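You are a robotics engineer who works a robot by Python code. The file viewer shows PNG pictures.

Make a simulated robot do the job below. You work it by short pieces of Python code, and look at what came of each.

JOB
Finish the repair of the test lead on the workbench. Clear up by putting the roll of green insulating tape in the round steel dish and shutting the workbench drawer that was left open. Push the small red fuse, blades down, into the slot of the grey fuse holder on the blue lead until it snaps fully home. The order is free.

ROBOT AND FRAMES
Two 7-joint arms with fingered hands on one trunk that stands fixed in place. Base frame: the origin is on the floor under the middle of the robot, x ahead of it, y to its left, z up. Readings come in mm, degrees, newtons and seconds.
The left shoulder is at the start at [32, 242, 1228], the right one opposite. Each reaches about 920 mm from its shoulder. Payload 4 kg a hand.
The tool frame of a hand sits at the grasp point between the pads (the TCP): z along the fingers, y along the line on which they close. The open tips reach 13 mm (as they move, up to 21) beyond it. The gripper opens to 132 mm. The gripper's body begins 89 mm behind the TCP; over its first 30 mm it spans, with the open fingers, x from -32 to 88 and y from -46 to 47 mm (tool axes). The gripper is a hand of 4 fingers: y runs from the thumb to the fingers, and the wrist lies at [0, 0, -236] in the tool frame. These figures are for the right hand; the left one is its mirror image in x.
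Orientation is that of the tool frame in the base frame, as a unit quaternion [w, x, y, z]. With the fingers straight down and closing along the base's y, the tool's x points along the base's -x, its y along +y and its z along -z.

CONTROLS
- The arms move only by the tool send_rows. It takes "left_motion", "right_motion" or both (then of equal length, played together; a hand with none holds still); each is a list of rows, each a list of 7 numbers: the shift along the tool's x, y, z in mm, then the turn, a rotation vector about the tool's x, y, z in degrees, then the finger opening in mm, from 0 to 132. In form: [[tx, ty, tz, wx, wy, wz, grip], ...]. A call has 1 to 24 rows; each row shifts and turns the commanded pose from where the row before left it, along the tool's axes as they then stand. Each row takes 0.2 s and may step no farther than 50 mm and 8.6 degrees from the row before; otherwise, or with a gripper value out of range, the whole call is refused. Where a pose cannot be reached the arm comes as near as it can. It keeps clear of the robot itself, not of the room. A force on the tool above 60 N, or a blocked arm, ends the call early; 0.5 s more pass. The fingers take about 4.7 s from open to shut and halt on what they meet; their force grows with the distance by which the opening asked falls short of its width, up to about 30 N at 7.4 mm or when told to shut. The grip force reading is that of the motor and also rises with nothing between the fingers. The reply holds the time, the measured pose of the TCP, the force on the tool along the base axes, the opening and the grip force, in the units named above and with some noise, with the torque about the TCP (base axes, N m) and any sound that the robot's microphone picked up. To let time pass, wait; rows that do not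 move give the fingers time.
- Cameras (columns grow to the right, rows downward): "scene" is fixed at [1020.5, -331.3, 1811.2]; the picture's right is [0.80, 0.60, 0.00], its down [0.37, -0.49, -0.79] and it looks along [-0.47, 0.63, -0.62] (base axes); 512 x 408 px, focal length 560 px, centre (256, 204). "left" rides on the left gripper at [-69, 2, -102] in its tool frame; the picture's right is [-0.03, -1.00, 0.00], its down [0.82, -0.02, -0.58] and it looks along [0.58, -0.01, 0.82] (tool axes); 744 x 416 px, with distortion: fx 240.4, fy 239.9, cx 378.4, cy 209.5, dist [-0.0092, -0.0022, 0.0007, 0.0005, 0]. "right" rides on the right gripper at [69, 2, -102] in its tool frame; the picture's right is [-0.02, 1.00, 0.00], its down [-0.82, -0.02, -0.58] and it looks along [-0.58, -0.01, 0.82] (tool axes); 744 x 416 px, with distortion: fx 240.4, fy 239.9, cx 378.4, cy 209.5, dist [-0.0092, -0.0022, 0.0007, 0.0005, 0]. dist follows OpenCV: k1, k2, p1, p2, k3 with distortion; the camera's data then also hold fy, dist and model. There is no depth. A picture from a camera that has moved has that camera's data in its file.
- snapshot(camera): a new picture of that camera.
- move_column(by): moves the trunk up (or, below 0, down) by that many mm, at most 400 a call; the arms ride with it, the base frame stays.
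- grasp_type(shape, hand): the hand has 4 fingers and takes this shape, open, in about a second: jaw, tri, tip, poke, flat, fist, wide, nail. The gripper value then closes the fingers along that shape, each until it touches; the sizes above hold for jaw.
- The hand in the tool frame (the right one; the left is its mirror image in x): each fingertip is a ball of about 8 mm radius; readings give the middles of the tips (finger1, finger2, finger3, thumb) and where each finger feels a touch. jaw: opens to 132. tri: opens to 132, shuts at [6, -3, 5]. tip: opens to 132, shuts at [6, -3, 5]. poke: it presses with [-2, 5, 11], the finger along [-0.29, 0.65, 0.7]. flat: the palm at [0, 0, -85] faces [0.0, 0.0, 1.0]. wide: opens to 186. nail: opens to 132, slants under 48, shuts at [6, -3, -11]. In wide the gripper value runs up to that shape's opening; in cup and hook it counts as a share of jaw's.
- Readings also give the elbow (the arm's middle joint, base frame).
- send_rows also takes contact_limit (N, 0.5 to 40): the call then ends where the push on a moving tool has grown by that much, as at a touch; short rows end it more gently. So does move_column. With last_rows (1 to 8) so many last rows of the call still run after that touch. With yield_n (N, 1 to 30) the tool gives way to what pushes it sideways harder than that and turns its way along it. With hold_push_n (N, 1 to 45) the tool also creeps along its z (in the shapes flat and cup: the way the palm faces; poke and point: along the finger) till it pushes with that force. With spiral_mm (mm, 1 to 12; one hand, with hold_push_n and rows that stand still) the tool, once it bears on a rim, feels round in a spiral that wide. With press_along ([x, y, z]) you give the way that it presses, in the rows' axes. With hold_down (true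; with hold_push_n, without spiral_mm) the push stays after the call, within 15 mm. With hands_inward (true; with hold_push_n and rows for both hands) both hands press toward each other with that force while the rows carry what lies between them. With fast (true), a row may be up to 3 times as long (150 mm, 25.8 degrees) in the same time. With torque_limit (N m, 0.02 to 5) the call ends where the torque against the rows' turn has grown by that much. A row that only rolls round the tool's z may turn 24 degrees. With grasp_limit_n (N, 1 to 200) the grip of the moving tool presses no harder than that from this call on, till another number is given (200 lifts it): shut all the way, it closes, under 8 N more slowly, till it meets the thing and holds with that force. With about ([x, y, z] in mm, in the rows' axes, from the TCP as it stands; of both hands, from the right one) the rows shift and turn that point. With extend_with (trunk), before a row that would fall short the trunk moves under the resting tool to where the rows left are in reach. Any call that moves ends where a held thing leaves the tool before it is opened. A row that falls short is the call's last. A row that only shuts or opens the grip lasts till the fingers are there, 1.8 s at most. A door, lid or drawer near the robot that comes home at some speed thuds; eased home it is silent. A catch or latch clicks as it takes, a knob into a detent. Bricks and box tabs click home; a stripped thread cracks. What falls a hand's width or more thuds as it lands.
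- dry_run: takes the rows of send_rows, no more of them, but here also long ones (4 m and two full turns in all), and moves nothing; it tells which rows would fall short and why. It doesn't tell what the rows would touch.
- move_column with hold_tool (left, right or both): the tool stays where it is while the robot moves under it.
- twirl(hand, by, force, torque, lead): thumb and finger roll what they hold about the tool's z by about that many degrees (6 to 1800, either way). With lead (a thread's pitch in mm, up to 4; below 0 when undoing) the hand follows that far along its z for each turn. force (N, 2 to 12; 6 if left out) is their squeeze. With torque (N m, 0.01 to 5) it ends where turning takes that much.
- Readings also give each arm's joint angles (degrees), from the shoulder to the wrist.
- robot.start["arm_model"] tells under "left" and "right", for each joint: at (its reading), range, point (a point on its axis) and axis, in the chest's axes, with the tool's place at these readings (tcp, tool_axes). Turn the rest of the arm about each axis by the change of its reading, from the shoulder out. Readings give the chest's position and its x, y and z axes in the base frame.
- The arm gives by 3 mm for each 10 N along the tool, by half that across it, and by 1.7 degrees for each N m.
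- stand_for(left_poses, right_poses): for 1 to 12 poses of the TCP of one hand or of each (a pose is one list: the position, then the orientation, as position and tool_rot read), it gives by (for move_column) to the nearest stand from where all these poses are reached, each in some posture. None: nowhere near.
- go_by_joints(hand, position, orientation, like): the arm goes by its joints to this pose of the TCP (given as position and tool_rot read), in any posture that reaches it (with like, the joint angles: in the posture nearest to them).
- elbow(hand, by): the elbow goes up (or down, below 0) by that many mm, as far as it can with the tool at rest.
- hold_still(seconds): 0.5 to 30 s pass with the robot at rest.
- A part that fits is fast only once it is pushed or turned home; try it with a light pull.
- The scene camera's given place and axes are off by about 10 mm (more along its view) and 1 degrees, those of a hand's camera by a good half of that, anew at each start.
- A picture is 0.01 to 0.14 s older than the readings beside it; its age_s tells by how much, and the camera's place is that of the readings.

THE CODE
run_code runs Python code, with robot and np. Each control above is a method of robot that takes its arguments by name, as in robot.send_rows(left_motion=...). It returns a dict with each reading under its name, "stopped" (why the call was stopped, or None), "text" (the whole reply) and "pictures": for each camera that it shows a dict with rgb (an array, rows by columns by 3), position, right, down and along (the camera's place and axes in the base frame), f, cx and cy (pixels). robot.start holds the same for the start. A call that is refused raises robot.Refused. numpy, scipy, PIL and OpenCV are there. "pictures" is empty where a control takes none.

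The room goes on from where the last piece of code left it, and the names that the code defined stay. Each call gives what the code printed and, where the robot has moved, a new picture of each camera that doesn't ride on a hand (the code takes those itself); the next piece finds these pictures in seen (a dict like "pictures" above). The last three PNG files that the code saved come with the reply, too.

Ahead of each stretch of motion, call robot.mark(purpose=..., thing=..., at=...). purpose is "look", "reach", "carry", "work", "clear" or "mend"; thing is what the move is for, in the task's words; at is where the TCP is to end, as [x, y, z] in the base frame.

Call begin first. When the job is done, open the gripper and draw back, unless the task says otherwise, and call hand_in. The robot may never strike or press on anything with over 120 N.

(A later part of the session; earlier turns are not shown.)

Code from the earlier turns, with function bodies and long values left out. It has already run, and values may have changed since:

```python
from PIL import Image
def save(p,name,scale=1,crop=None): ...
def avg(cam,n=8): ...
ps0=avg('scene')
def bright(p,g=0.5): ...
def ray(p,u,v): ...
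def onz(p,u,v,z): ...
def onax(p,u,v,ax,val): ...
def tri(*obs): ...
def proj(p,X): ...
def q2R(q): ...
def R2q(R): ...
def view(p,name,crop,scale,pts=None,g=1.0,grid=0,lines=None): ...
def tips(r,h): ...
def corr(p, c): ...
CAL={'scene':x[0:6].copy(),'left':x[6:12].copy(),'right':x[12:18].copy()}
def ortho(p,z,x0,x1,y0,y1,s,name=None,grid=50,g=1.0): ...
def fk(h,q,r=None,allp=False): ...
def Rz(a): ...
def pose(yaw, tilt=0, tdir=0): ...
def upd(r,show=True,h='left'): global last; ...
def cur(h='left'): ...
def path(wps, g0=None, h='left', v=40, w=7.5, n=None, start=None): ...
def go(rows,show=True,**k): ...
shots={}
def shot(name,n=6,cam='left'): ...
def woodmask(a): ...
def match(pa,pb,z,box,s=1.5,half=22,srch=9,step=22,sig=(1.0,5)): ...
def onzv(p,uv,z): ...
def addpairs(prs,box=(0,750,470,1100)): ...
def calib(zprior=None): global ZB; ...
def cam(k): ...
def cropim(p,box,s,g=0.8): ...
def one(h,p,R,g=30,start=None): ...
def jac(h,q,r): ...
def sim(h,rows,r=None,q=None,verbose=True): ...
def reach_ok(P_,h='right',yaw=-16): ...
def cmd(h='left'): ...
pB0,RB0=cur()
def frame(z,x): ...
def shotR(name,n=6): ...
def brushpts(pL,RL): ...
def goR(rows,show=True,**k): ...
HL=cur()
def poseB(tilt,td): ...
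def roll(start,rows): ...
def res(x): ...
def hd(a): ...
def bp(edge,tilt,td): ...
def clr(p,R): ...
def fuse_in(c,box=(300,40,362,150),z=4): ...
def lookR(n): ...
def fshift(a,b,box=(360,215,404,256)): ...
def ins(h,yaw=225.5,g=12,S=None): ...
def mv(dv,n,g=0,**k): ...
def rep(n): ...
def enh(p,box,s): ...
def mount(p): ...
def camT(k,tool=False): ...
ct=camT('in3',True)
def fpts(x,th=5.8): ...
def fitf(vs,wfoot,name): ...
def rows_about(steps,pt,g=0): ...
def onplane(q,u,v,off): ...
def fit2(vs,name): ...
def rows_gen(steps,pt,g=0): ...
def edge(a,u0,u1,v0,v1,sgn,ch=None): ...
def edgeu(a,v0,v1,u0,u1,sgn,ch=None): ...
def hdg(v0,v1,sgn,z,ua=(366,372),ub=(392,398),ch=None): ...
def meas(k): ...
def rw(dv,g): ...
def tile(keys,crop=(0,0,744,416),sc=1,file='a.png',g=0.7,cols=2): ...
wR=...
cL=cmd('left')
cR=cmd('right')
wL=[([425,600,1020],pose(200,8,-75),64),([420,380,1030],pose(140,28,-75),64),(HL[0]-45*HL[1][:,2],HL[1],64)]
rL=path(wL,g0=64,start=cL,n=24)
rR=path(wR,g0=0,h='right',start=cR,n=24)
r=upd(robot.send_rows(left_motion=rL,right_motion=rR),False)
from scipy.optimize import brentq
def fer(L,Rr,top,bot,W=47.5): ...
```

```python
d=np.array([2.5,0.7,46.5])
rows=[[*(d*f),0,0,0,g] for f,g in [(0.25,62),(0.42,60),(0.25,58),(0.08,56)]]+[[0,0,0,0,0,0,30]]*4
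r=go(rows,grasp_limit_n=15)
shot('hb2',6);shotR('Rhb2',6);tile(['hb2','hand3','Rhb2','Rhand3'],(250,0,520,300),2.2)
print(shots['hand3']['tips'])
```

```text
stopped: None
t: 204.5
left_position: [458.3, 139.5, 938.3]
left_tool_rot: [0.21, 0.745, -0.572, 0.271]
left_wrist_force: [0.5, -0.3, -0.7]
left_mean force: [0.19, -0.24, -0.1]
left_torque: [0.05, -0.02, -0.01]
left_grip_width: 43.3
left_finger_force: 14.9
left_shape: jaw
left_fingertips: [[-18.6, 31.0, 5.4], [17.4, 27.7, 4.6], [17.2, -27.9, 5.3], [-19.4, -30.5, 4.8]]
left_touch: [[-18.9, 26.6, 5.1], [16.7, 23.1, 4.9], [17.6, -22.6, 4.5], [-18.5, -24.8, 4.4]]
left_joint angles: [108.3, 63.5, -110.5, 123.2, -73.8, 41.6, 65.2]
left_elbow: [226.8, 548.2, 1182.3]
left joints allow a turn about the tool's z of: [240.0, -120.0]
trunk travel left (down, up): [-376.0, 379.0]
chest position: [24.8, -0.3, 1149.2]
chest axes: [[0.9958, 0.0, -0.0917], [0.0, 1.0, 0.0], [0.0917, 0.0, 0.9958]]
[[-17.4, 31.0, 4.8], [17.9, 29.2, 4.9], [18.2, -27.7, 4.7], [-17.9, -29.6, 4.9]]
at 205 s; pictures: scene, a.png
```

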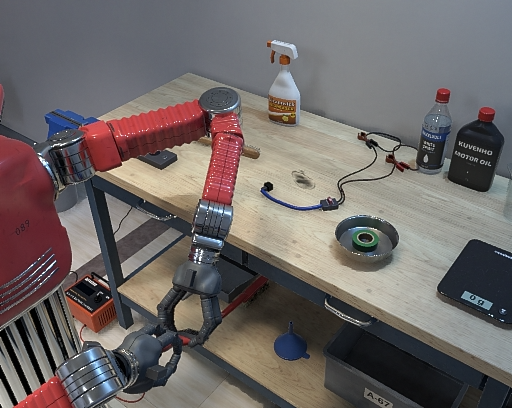

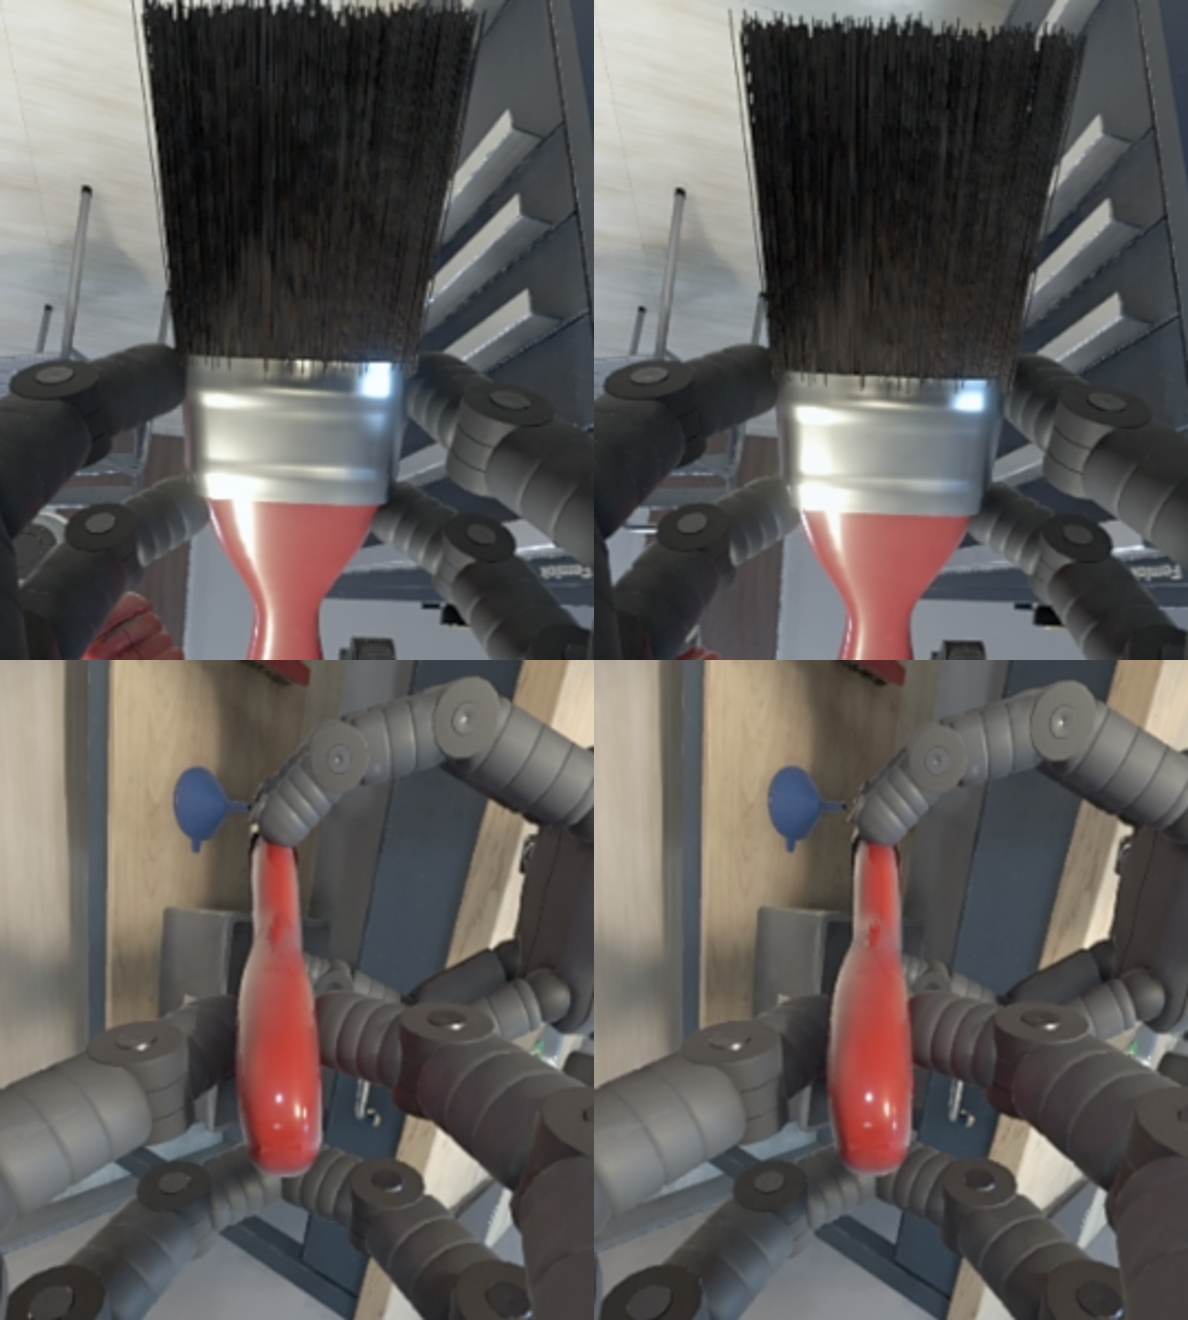

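```python
cR=cmd('right')
robot.mark(purpose='clear',thing='paint brush',at=[float(x) for x in cR[0]-70*cR[1][:,2]])
r=goR([[0,0,0,0,0,0,40],[0,0,-12,0,0,0,46],[0,0,-28,0,0,0,52],[0,0,-30,0,0,0,58]])
shot('hb3',6);shotR('Rhb3',6);tile(['hb3','Rhb3'])
print(robot.start['right_position'],robot.start['right_tool_rot'],robot.start['left_position'],robot.start['left_tool_rot'],robot.start['right_grip_width'])
cL=cmd('left');cR=cmd('right')
wL=[([380,450,1010],pose(70,15,-75),30),([175,760,1020],pose(15),30),([85,860,965],pose(-4.5),30),(pB0+[-2,0,22],RB0,30)]
rL=path(wL,g0=30,start=cL,v=42);print(len(rL));_=sim('left',rL)
for p,R in roll(cL,rL): print(p.round(),'bristle',(p+R@[-80,0,5]).round(),'handle',(p+R@[150,0,5]).round())
tile(['above_brush','brush_grip'],file='b.png')
```

```text
stopped: None
t: 207.0
right_position: [511.2, 11.3, 1049.5]
right_tool_rot: [-0.058, -0.117, 0.9, 0.417]
right_wrist_force: [0.2, -0.9, 1.0]
right_torque: [0.02, 0.03, -0.04]
right_grip_width: 56.7
right_finger_force: 0.0
right_shape: tri
right_fingertips: [[17.9, 36.5, 4.9], [-18.0, 35.9, 4.9], [-17.4, -36.8, 4.6], [17.7, -35.5, 5.1]]
right_joint angles: [65.8, 16.2, -32.8, 90.4, 94.2, -98.6, -41.2]
right_elbow: [356.9, -323.9, 1004.4]
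right joints allow a turn about the tool's z of: [210.0, -130.0]
trunk travel left (down, up): [-376.0, 379.0]
chest position: [24.9, -0.2, 1149.4]
chest axes: [[0.9958, 0.0, -0.0917], [0.0, 1.0, -0.0002], [0.0917, 0.0002, 0.9958]]
[469.6, 38.0, 1207.5] [0.0, 0.0, 1.0, 0.0] [320.5, 427.4, 1163.7] [0.0, 0.0, 1.0, 0.0] 132.0
22
[ 109.   65. -110.  123.  -72.   45.   61.] elbow [ 216.  551. 1181.] err 0.0
[ 111.   69. -109.  122.  -69.   51.   54.] elbow [ 196.  561. 1181.] err 0.0
[ 113.   73. -108.  121.  -66.   59.   46.] elbow [ 171.  572. 1181.] err 0.0
[ 116.   77. -107.  119.  -65.   67.   38.] elbow [ 148.  580. 1178.] err 0.0
[ 118.   81. -106.  118.  -65.   75.   31.] elbow [ 126.  586. 1174.] err 0.0
[ 120.   84. -105.  117.  -66.   82.   23.] elbow [ 106.  591. 1169.] err 0.0
[ 122.   88. -103.  115.  -68.   88.   16.] elbow [  87.  594. 1162.] err 0.0
[ 123.   91. -102.  114.  -71.   94.    8.] elbow [  69.  596. 1155.] err 0.0
[ 124.   94. -101.  112.  -73.   99.   -2.] elbow [  52.  597. 1146.] err 0.0
[ 125.   97. -100.  109.  -75.  104.  -14.] elbow [  36.  597. 1138.] err 0.0
[125. 100. -99. 106. -78. 108. -25.] elbow [  20.  596. 1130.] err 0.0
[126. 103. -97. 103. -81. 113. -38.] elbow [   5.  594. 1122.] err 0.0
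[121. 105. -92. 100. -85. 115. -51.] elbow [ -12.  591. 1121.] err 0.0
[113. 108. -84.  97. -87. 115. -65.] elbow [ -32.  588. 1128.] err 0.0
[110. 110. -81.  94. -90. 115. -78.] elbow [ -47.  585. 1130.] err 0.0
[109. 112. -79.  90. -94. 115. -92.] elbow [ -59.  581. 1130.] err 0.0
[ 108.  113.  -77.   85.  -98.  114. -105.] elbow [ -68.  578. 1130.] err 0.0
[ 107.  114.  -76.   78. -100.  113. -119.] elbow [ -71.  578. 1133.] err 0.0
[ 106.  114.  -77.   69. -102.  109. -134.] elbow [ -72.  577. 1135.] err 0.0
[ 105.  114.  -79.   62. -103.  105. -146.] elbow [ -71.  578. 1135.] err 0.0
[ 106.  114.  -83.   59. -103.  102. -152.] elbow [ -71.  577. 1131.] err 0.0
[ 107.  114.  -86.   58. -102.  100. -153.] elbow [ -73.  577. 1128.] err 0.0
[457. 155. 942.] bristle [444. 213. 888.] handle [ 484.   39. 1033.]
[453. 186. 952.] bristle [444. 247. 900.] handle [ 472.   65. 1038.]
[445. 229. 965.] bristle [442. 293. 917.] handle [ 454.  101. 1043.]
[436. 271. 977.] bristle [438. 338. 933.] handle [ 434.  138. 1046.]
[426. 312. 988.] bristle [434. 381. 948.] handle [ 412.  175. 1048.]
[414. 352. 997.] bristle [428. 423. 962.] handle [ 389.  214. 1048.]
[ 401.  392. 1004.] bristle [420. 464. 974.] handle [ 365.  253. 1046.]
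[ 387.  431. 1009.] bristle [412. 503. 984.] handle [ 340.  292. 1040.]
[ 372.  470. 1011.] bristle [404. 540. 991.] handle [ 312.  335. 1036.]
[ 354.  508. 1013.] bristle [394. 575. 995.] handle [ 279.  380. 1033.]
[ 333.  546. 1015.] bristle [380. 609. 999.] handle [ 244.  426. 1030.]
[ 309.  583. 1016.] bristle [ 363.  641. 1003.] handle [ 207.  474. 1028.]
[ 283.  620. 1018.] bristle [ 344.  672. 1006.] handle [ 170.  522. 1025.]
[ 257.  656. 1019.] bristle [ 323.  701. 1009.] handle [ 133.  571. 1022.]
[ 230.  691. 1019.] bristle [ 300.  729. 1011.] handle [  97.  621. 1020.]
[ 202.  725. 1020.] bristle [ 277.  755. 1013.] handle [  63.  670. 1017.]
[ 176.  758. 1020.] bristle [ 253.  780. 1015.] handle [  32.  719. 1015.]
[ 148.  793. 1014.] bristle [ 227.  806. 1009.] handle [   0.  768. 1009.]
[118. 827. 998.] bristle [198. 832. 993.] handle [-32. 817. 993.]
[ 92. 853. 975.] bristle [172. 850. 970.] handle [-58. 859. 970.]
[ 81. 864. 954.] bristle [160. 857. 949.] handle [-69. 877. 949.]
[ 77. 867. 938.] bristle [156. 858. 933.] handle [-73. 882. 933.]
at 207 s; pictures: scene, a.png, b.png
```

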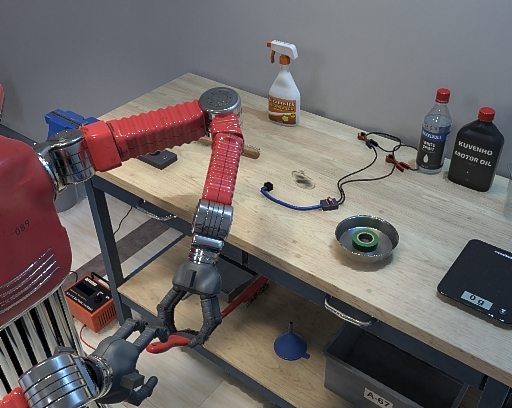

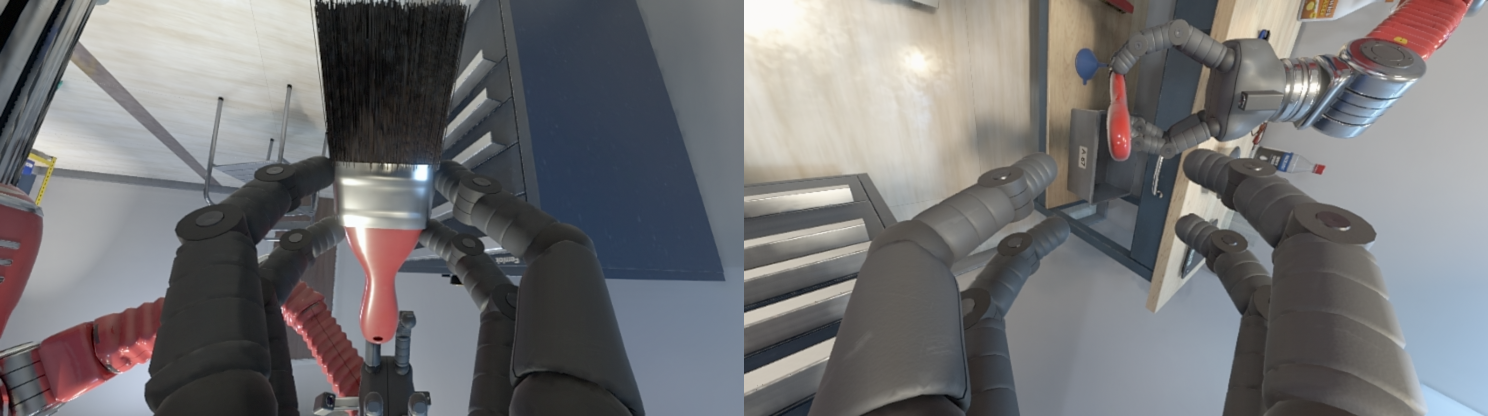

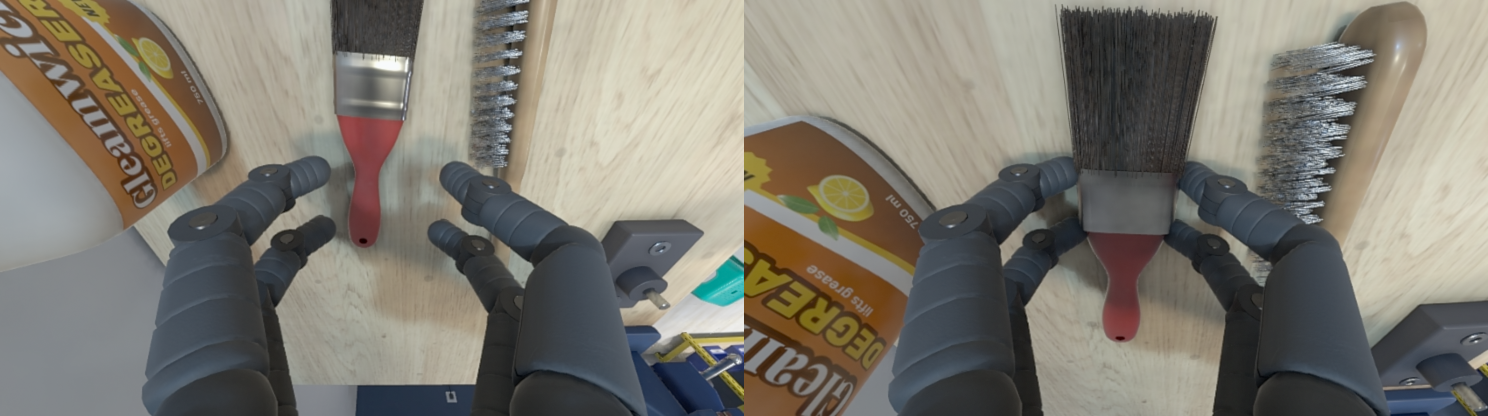

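```python
print(robot.dry_run(left_motion=rL+[[0,0,22,0,0,0,30]])['text'][:500])
print(CAL.keys())
cs=corr(ps0,CAL['scene']) if 'scene' in CAL else ps0
b=onz(cs,283,119,901);print('bottle base',b)
print('nozzle',onax(cs,268,43,1,b[1]),onax(cs,297,55,1,b[1]))
print('vise',onz(cs,70,115,1000),onz(cs,100,120,950),'stud',onz(cs,156,157,915))
for k in ['above_brush','brush_grip']: print(shots[k]['tcp'][0])
view(ps0,'a.png',(120,20,380,220),5)
```

```text
every row is in reach
left fingertips at the last pose, as now bent (base frame): [[98.0, 896.0, 911.0], [62.0, 897.0, 911.0], [56.0, 841.0, 911.0], [93.0, 835.0, 910.0]]
dict_keys(['scene', 'left', 'right'])
bottle base [  68.2 1025.5  901. ]
nozzle [   6.5 1025.5 1147.8] [ 116.  1025.5 1135. ]
vise [-364.1  517.5 1000. ] [-344.7  605.7  950. ] stud [-86.8 593.7 915. ]
[ 36.3 860.6 987.2]
[ 78.6 866.7 916. ]
at 207 s; pictures: scene, a.png
```

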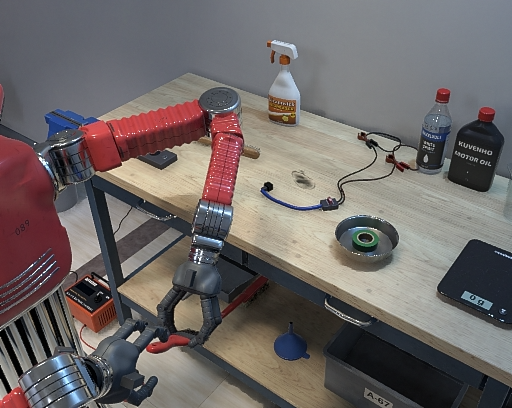

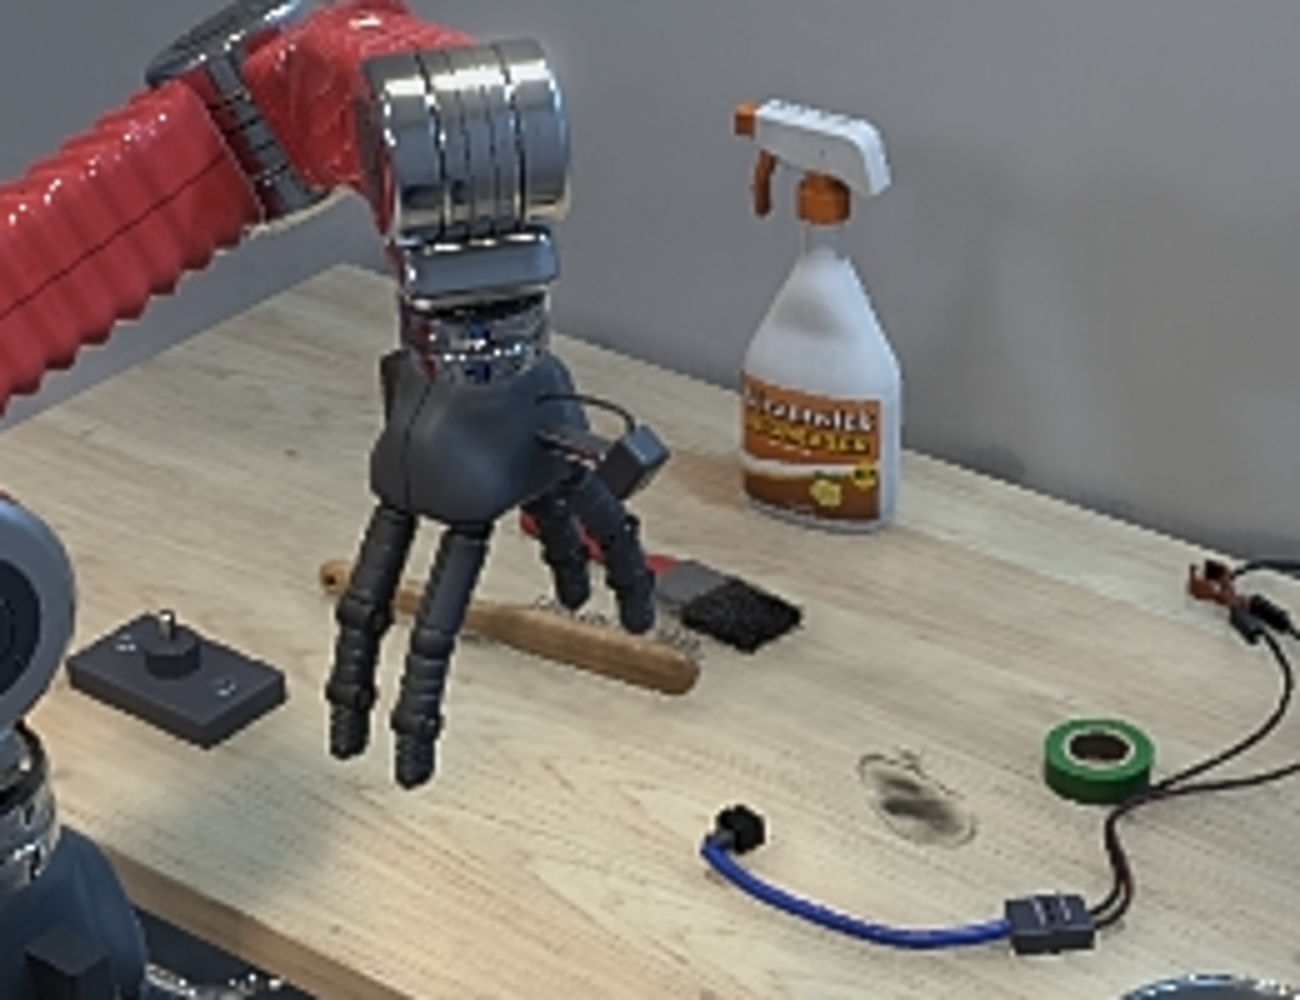

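```python
pB1=pB0+RB0@np.array([3,0,0]);print(pB1)
wL=[([380,450,1010],pose(70,15,-75),30),([175,760,1020],pose(15),30),([83,860,965],pose(-4.5),30),(pB1+[0,0,14],RB0,30)]
rL=path(wL,g0=30,start=cL,v=42);print(len(rL))
robot.mark(purpose='carry',thing='paint brush',at=[float(x) for x in pB1])
r=go(rL)
shot('bb1',6);tile(['bb1','brush_grip'])
```

```text
[ 75.6 867.  916. ]
23
stopped: None
t: 212.1
left_position: [74.2, 868.9, 930.4]
left_tool_rot: [-0.002, 0.053, 0.999, 0.001]
left_wrist_force: [0.8, 0.9, -0.2]
left_torque: [0.0, -0.02, 0.05]
left_grip_width: 43.5
left_finger_force: 15.2
left_shape: jaw
left_fingertips: [[-18.6, 31.0, 5.4], [17.4, 27.7, 4.6], [17.2, -27.9, 5.3], [-19.4, -30.5, 4.8]]
left_touch: [[-18.4, 26.3, 5.5], [16.8, 23.0, 5.3], [16.8, -22.9, 5.2], [-19.3, -25.3, 4.6]]
left_joint angles: [84.1, 115.0, -84.9, 57.3, -83.6, 88.3, -153.6]
left_elbow: [-77.3, 575.9, 1175.8]
left joints allow a turn about the tool's z of: [10.0, -330.0]
trunk travel left (down, up): [-376.0, 379.0]
chest position: [24.1, -0.2, 1149.6]
chest axes: [[0.9959, 0.0, -0.0908], [0.0, 1.0, -0.0002], [0.0908, 0.0002, 0.9959]]
at 212 s; pictures: scene, a.png
```

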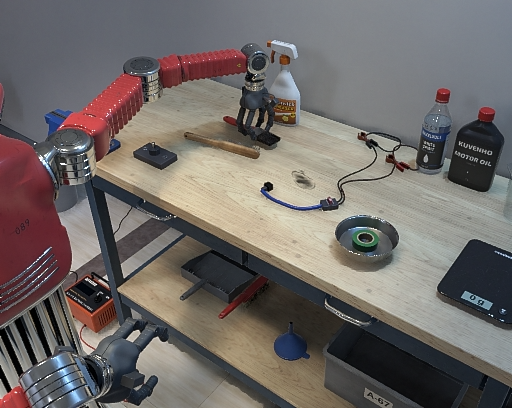

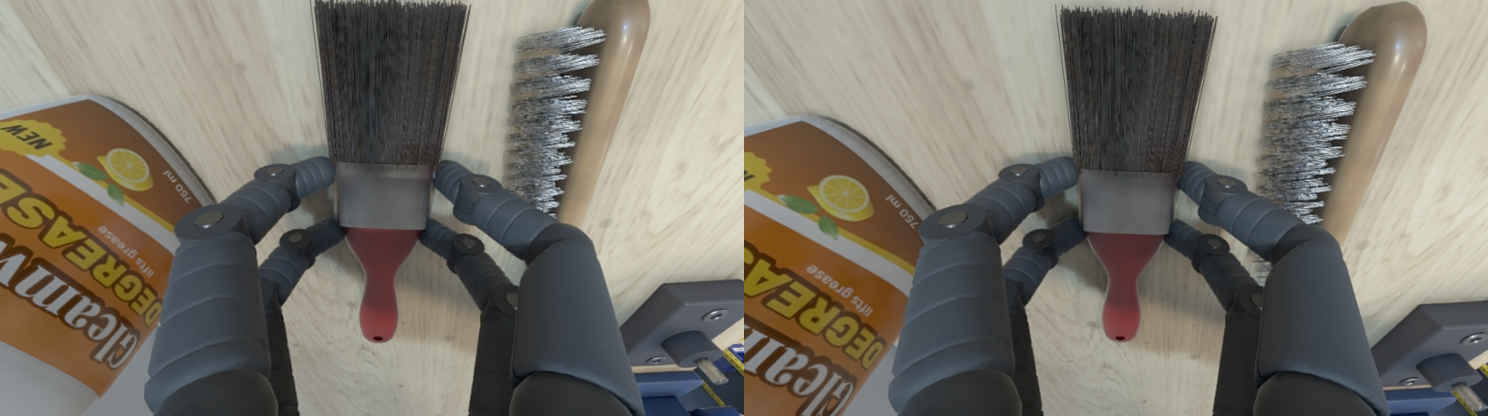

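```python
r=go([[0,0,z,0,0,0,30] for z in (5,5,3,2,1.5)],contact_limit=2.5)
```

```text
stopped: stopped in row 5 (left hand): the force on the tool changed by as much as was asked; the commanded pose now lies on the row's line, as far along as the tool got
t: 213.7
left_position: [74.8, 868.6, 915.2]
left_tool_rot: [-0.002, 0.053, 0.999, 0.001]
left_wrist_force: [-0.3, 0.2, 0.4]
left_torque: [0.01, -0.08, -0.02]
left_grip_width: 43.6
left_finger_force: 15.4
left_shape: jaw
left_fingertips: [[-18.6, 31.0, 5.4], [17.4, 27.7, 4.6], [17.2, -27.9, 5.3], [-19.4, -30.5, 4.8]]
left_touch: [[-18.3, 26.2, 3.3], [17.3, 22.6, 5.8], [17.0, -22.8, 5.1], [-18.8, -25.4, 6.1]]
left_joint angles: [84.7, 114.9, -87.8, 57.8, -82.6, 86.1, -153.2]
left_elbow: [-73.2, 576.6, 1173.9]
left joints allow a turn about the tool's z of: [20.0, -330.0]
trunk travel left (down, up): [-376.0, 379.0]
chest position: [24.3, -0.3, 1149.5]
chest axes: [[0.9958, 0.0, -0.0911], [0.0, 1.0, -0.0001], [0.0911, 0.0001, 0.9958]]
stopped in row 5 (left hand): the force on the tool changed by as much as was asked; the commanded pose now lies on the row's line, as far along as the tool got
at 214 s; pictures: scene
```

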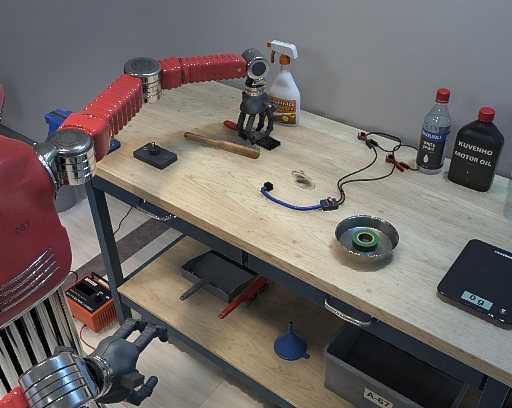

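```python
cL=cmd('left');Pend=[290,400,1060]
rL=[[0,0,0,0,0,0,58]]+path([(cL[0]+[0,-1,35],cL[1],60),([100,825,1020],pose(0),70),([200,620,1060],pose(25),100),(Pend,pose(55),132)],g0=58,start=cL,v=42)
print(len(rL),robot.dry_run(left_motion=rL)['text'][:60])
robot.mark(purpose='clear',thing='paint brush',at=Pend)
r=go(rL)
shot('end',8);pe=avg('scene',8);shots['s_end']=pe;shots['s_0']=ps0
view(shots['end'],'a.png',(0,0,744,416),2,g=0.8)
tile(['s_0','s_end'],(170,90,460,350),2.6,'b.png',g=0.9)
```

```text
17 every row is in reach
left fingertips at the last pose, as n
stopped: None
t: 218.3
left_position: [292.4, 400.9, 1060.2]
left_tool_rot: [0.002, -0.463, 0.886, 0.001]
left_wrist_force: [0.2, -0.6, 0.6]
left_torque: [0.01, -0.02, -0.02]
left_grip_width: 119.4
left_finger_force: 0.0
left_shape: jaw
left_fingertips: [[-18.1, 70.3, 6.5], [18.1, 71.3, 5.5], [18.0, -70.7, 4.2], [-19.1, -70.5, 5.6]]
left_joint angles: [39.9, 97.4, -7.7, 132.9, -66.5, 105.2, 8.5]
left_elbow: [44.5, 594.5, 1200.5]
left joints allow a turn about the tool's z of: [180.0, -190.0]
trunk travel left (down, up): [-376.0, 379.0]
chest position: [24.3, -0.3, 1149.9]
chest axes: [[0.9959, -0.0001, -0.0909], [0.0, 1.0, -0.0001], [0.0909, 0.0001, 0.9959]]
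at 219 s; pictures: scene, a.png, b.png
```

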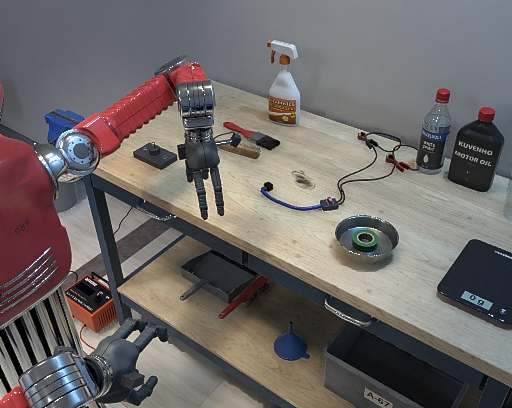

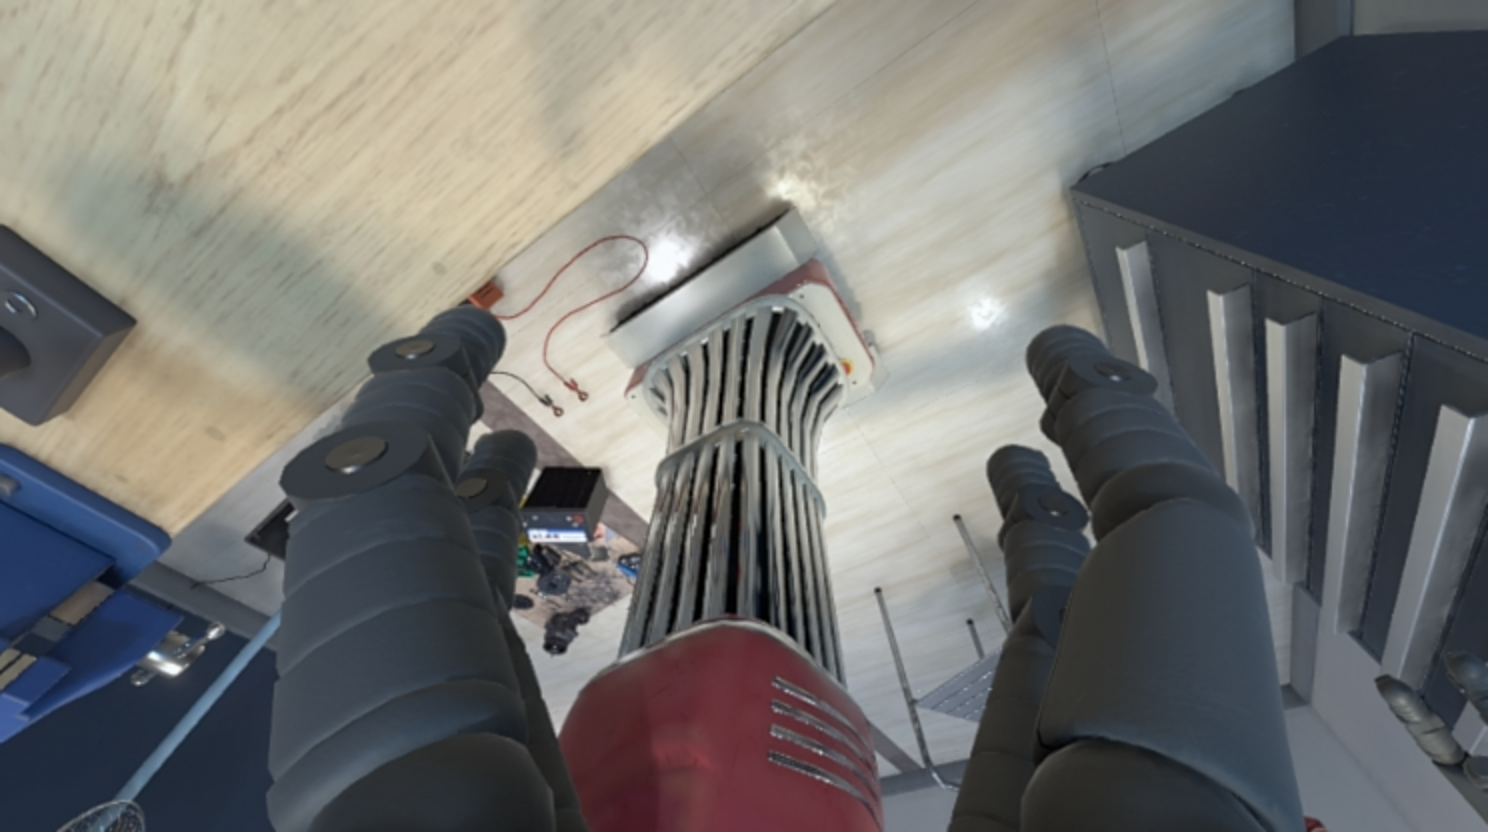

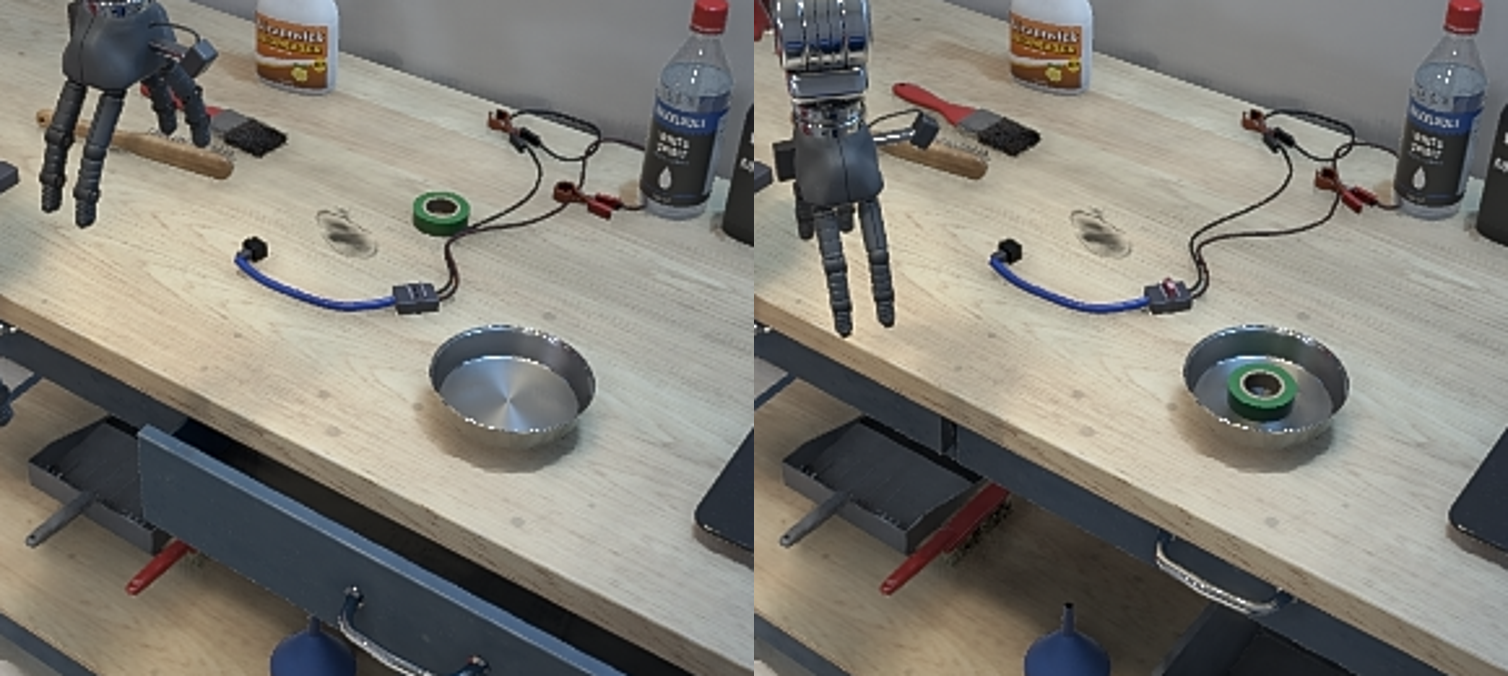

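```python
def orth(p,x0,x1,y0,y1,z,s):
    X,Y=np.meshgrid(np.arange(x0,x1,1/s),np.arange(y1,y0,-1/s));P=np.stack([X,Y,np.full_like(X,z)],-1).reshape(-1,3)
    uv=proj(p,P).reshape(*X.shape,2).astype('float32')-0.5
    import cv2
    return np.clip(cv2.remap(np.asarray(p['rgb'],'float32'),uv[...,0],uv[...,1],cv2.INTER_CUBIC),0,255).astype('uint8')
A=orth(corr(ps0,CAL['scene']),320,600,880,1120,908,2.6);B=orth(corr(pe,CAL['scene']),320,600,880,1120,908,2.6)
Image.fromarray(np.hstack([A,B])).save('a.png')
tile(['s_0','s_end'],(370,135,430,185),12,'b.png',g=0.8)
d=np.abs(np.asarray(pe['rgb'],float)-np.asarray(ps0['rgb'],float)).max(2);Image.fromarray(np.clip(d*3,0,255).astype('uint8')).resize((1280,1020)).save('c.png')
```

```text
at 219 s; pictures: a.png, b.png, c.png
```

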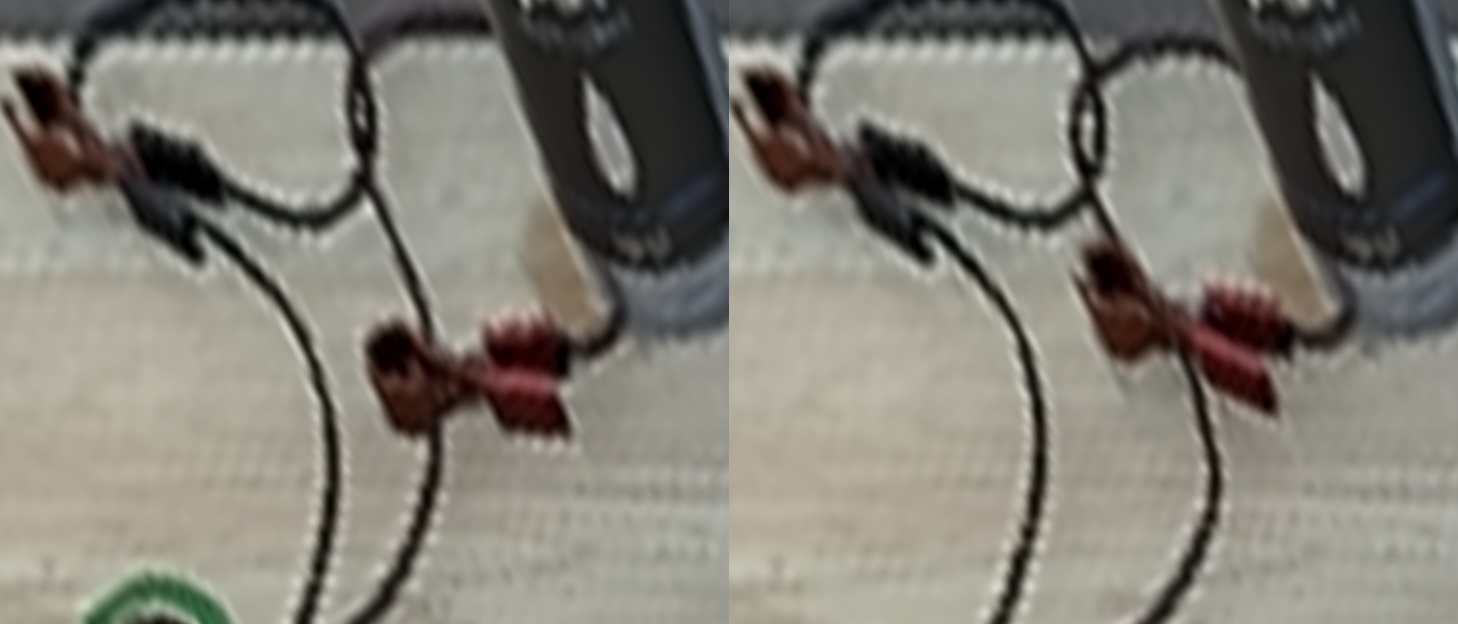

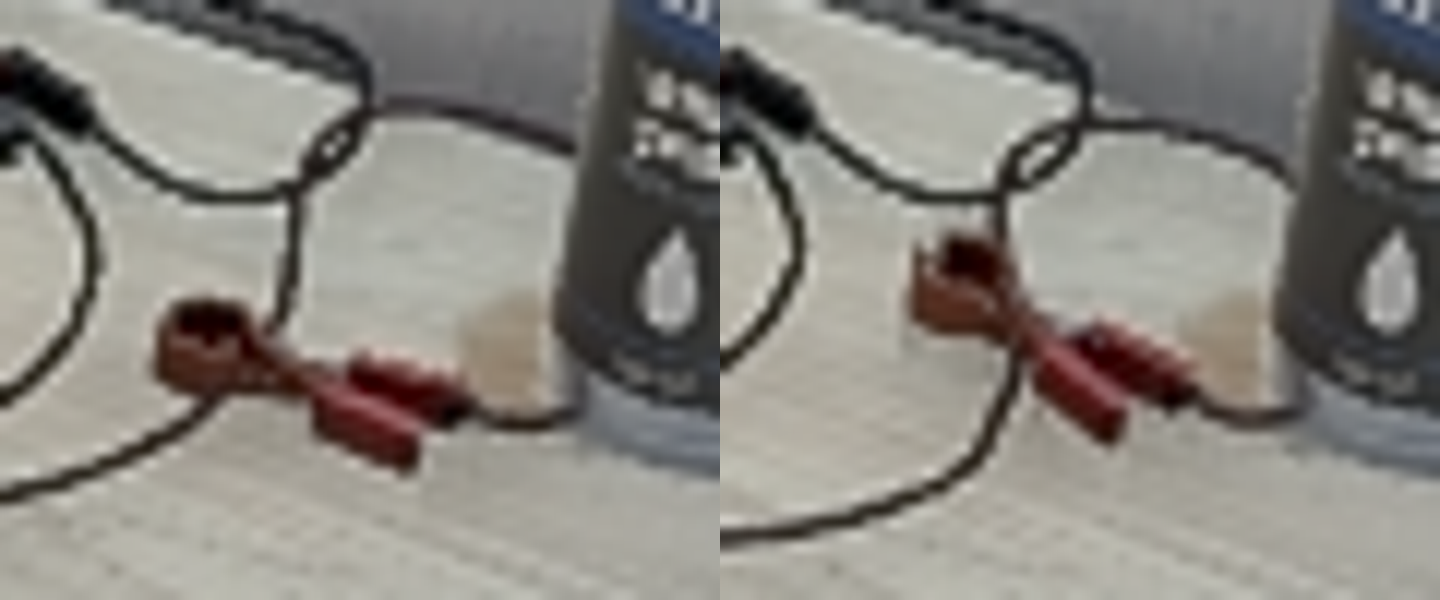

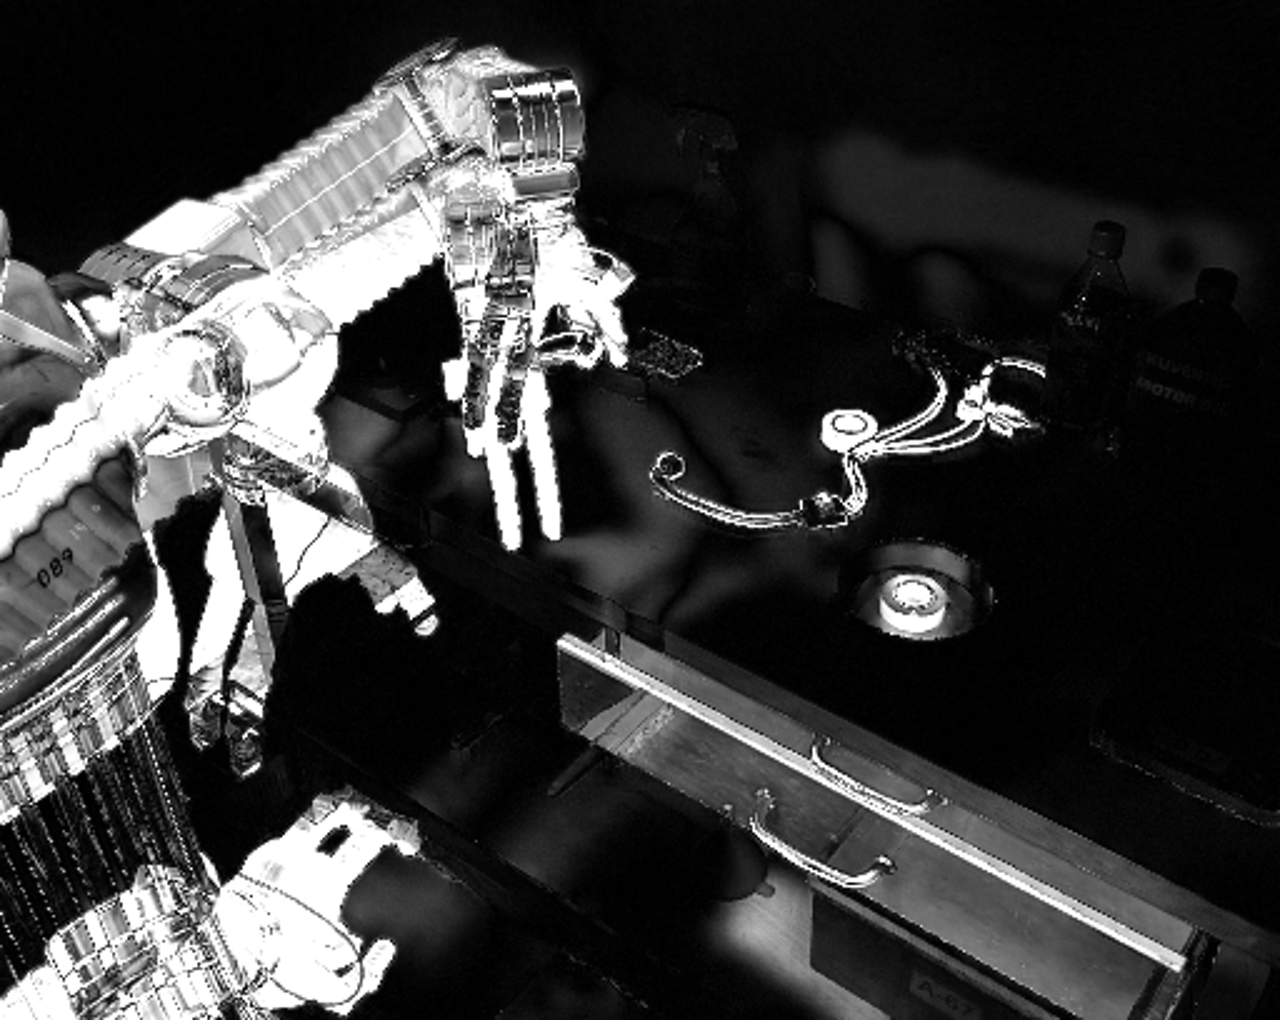

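Request:
hand_in()

```text
Handed in.
```

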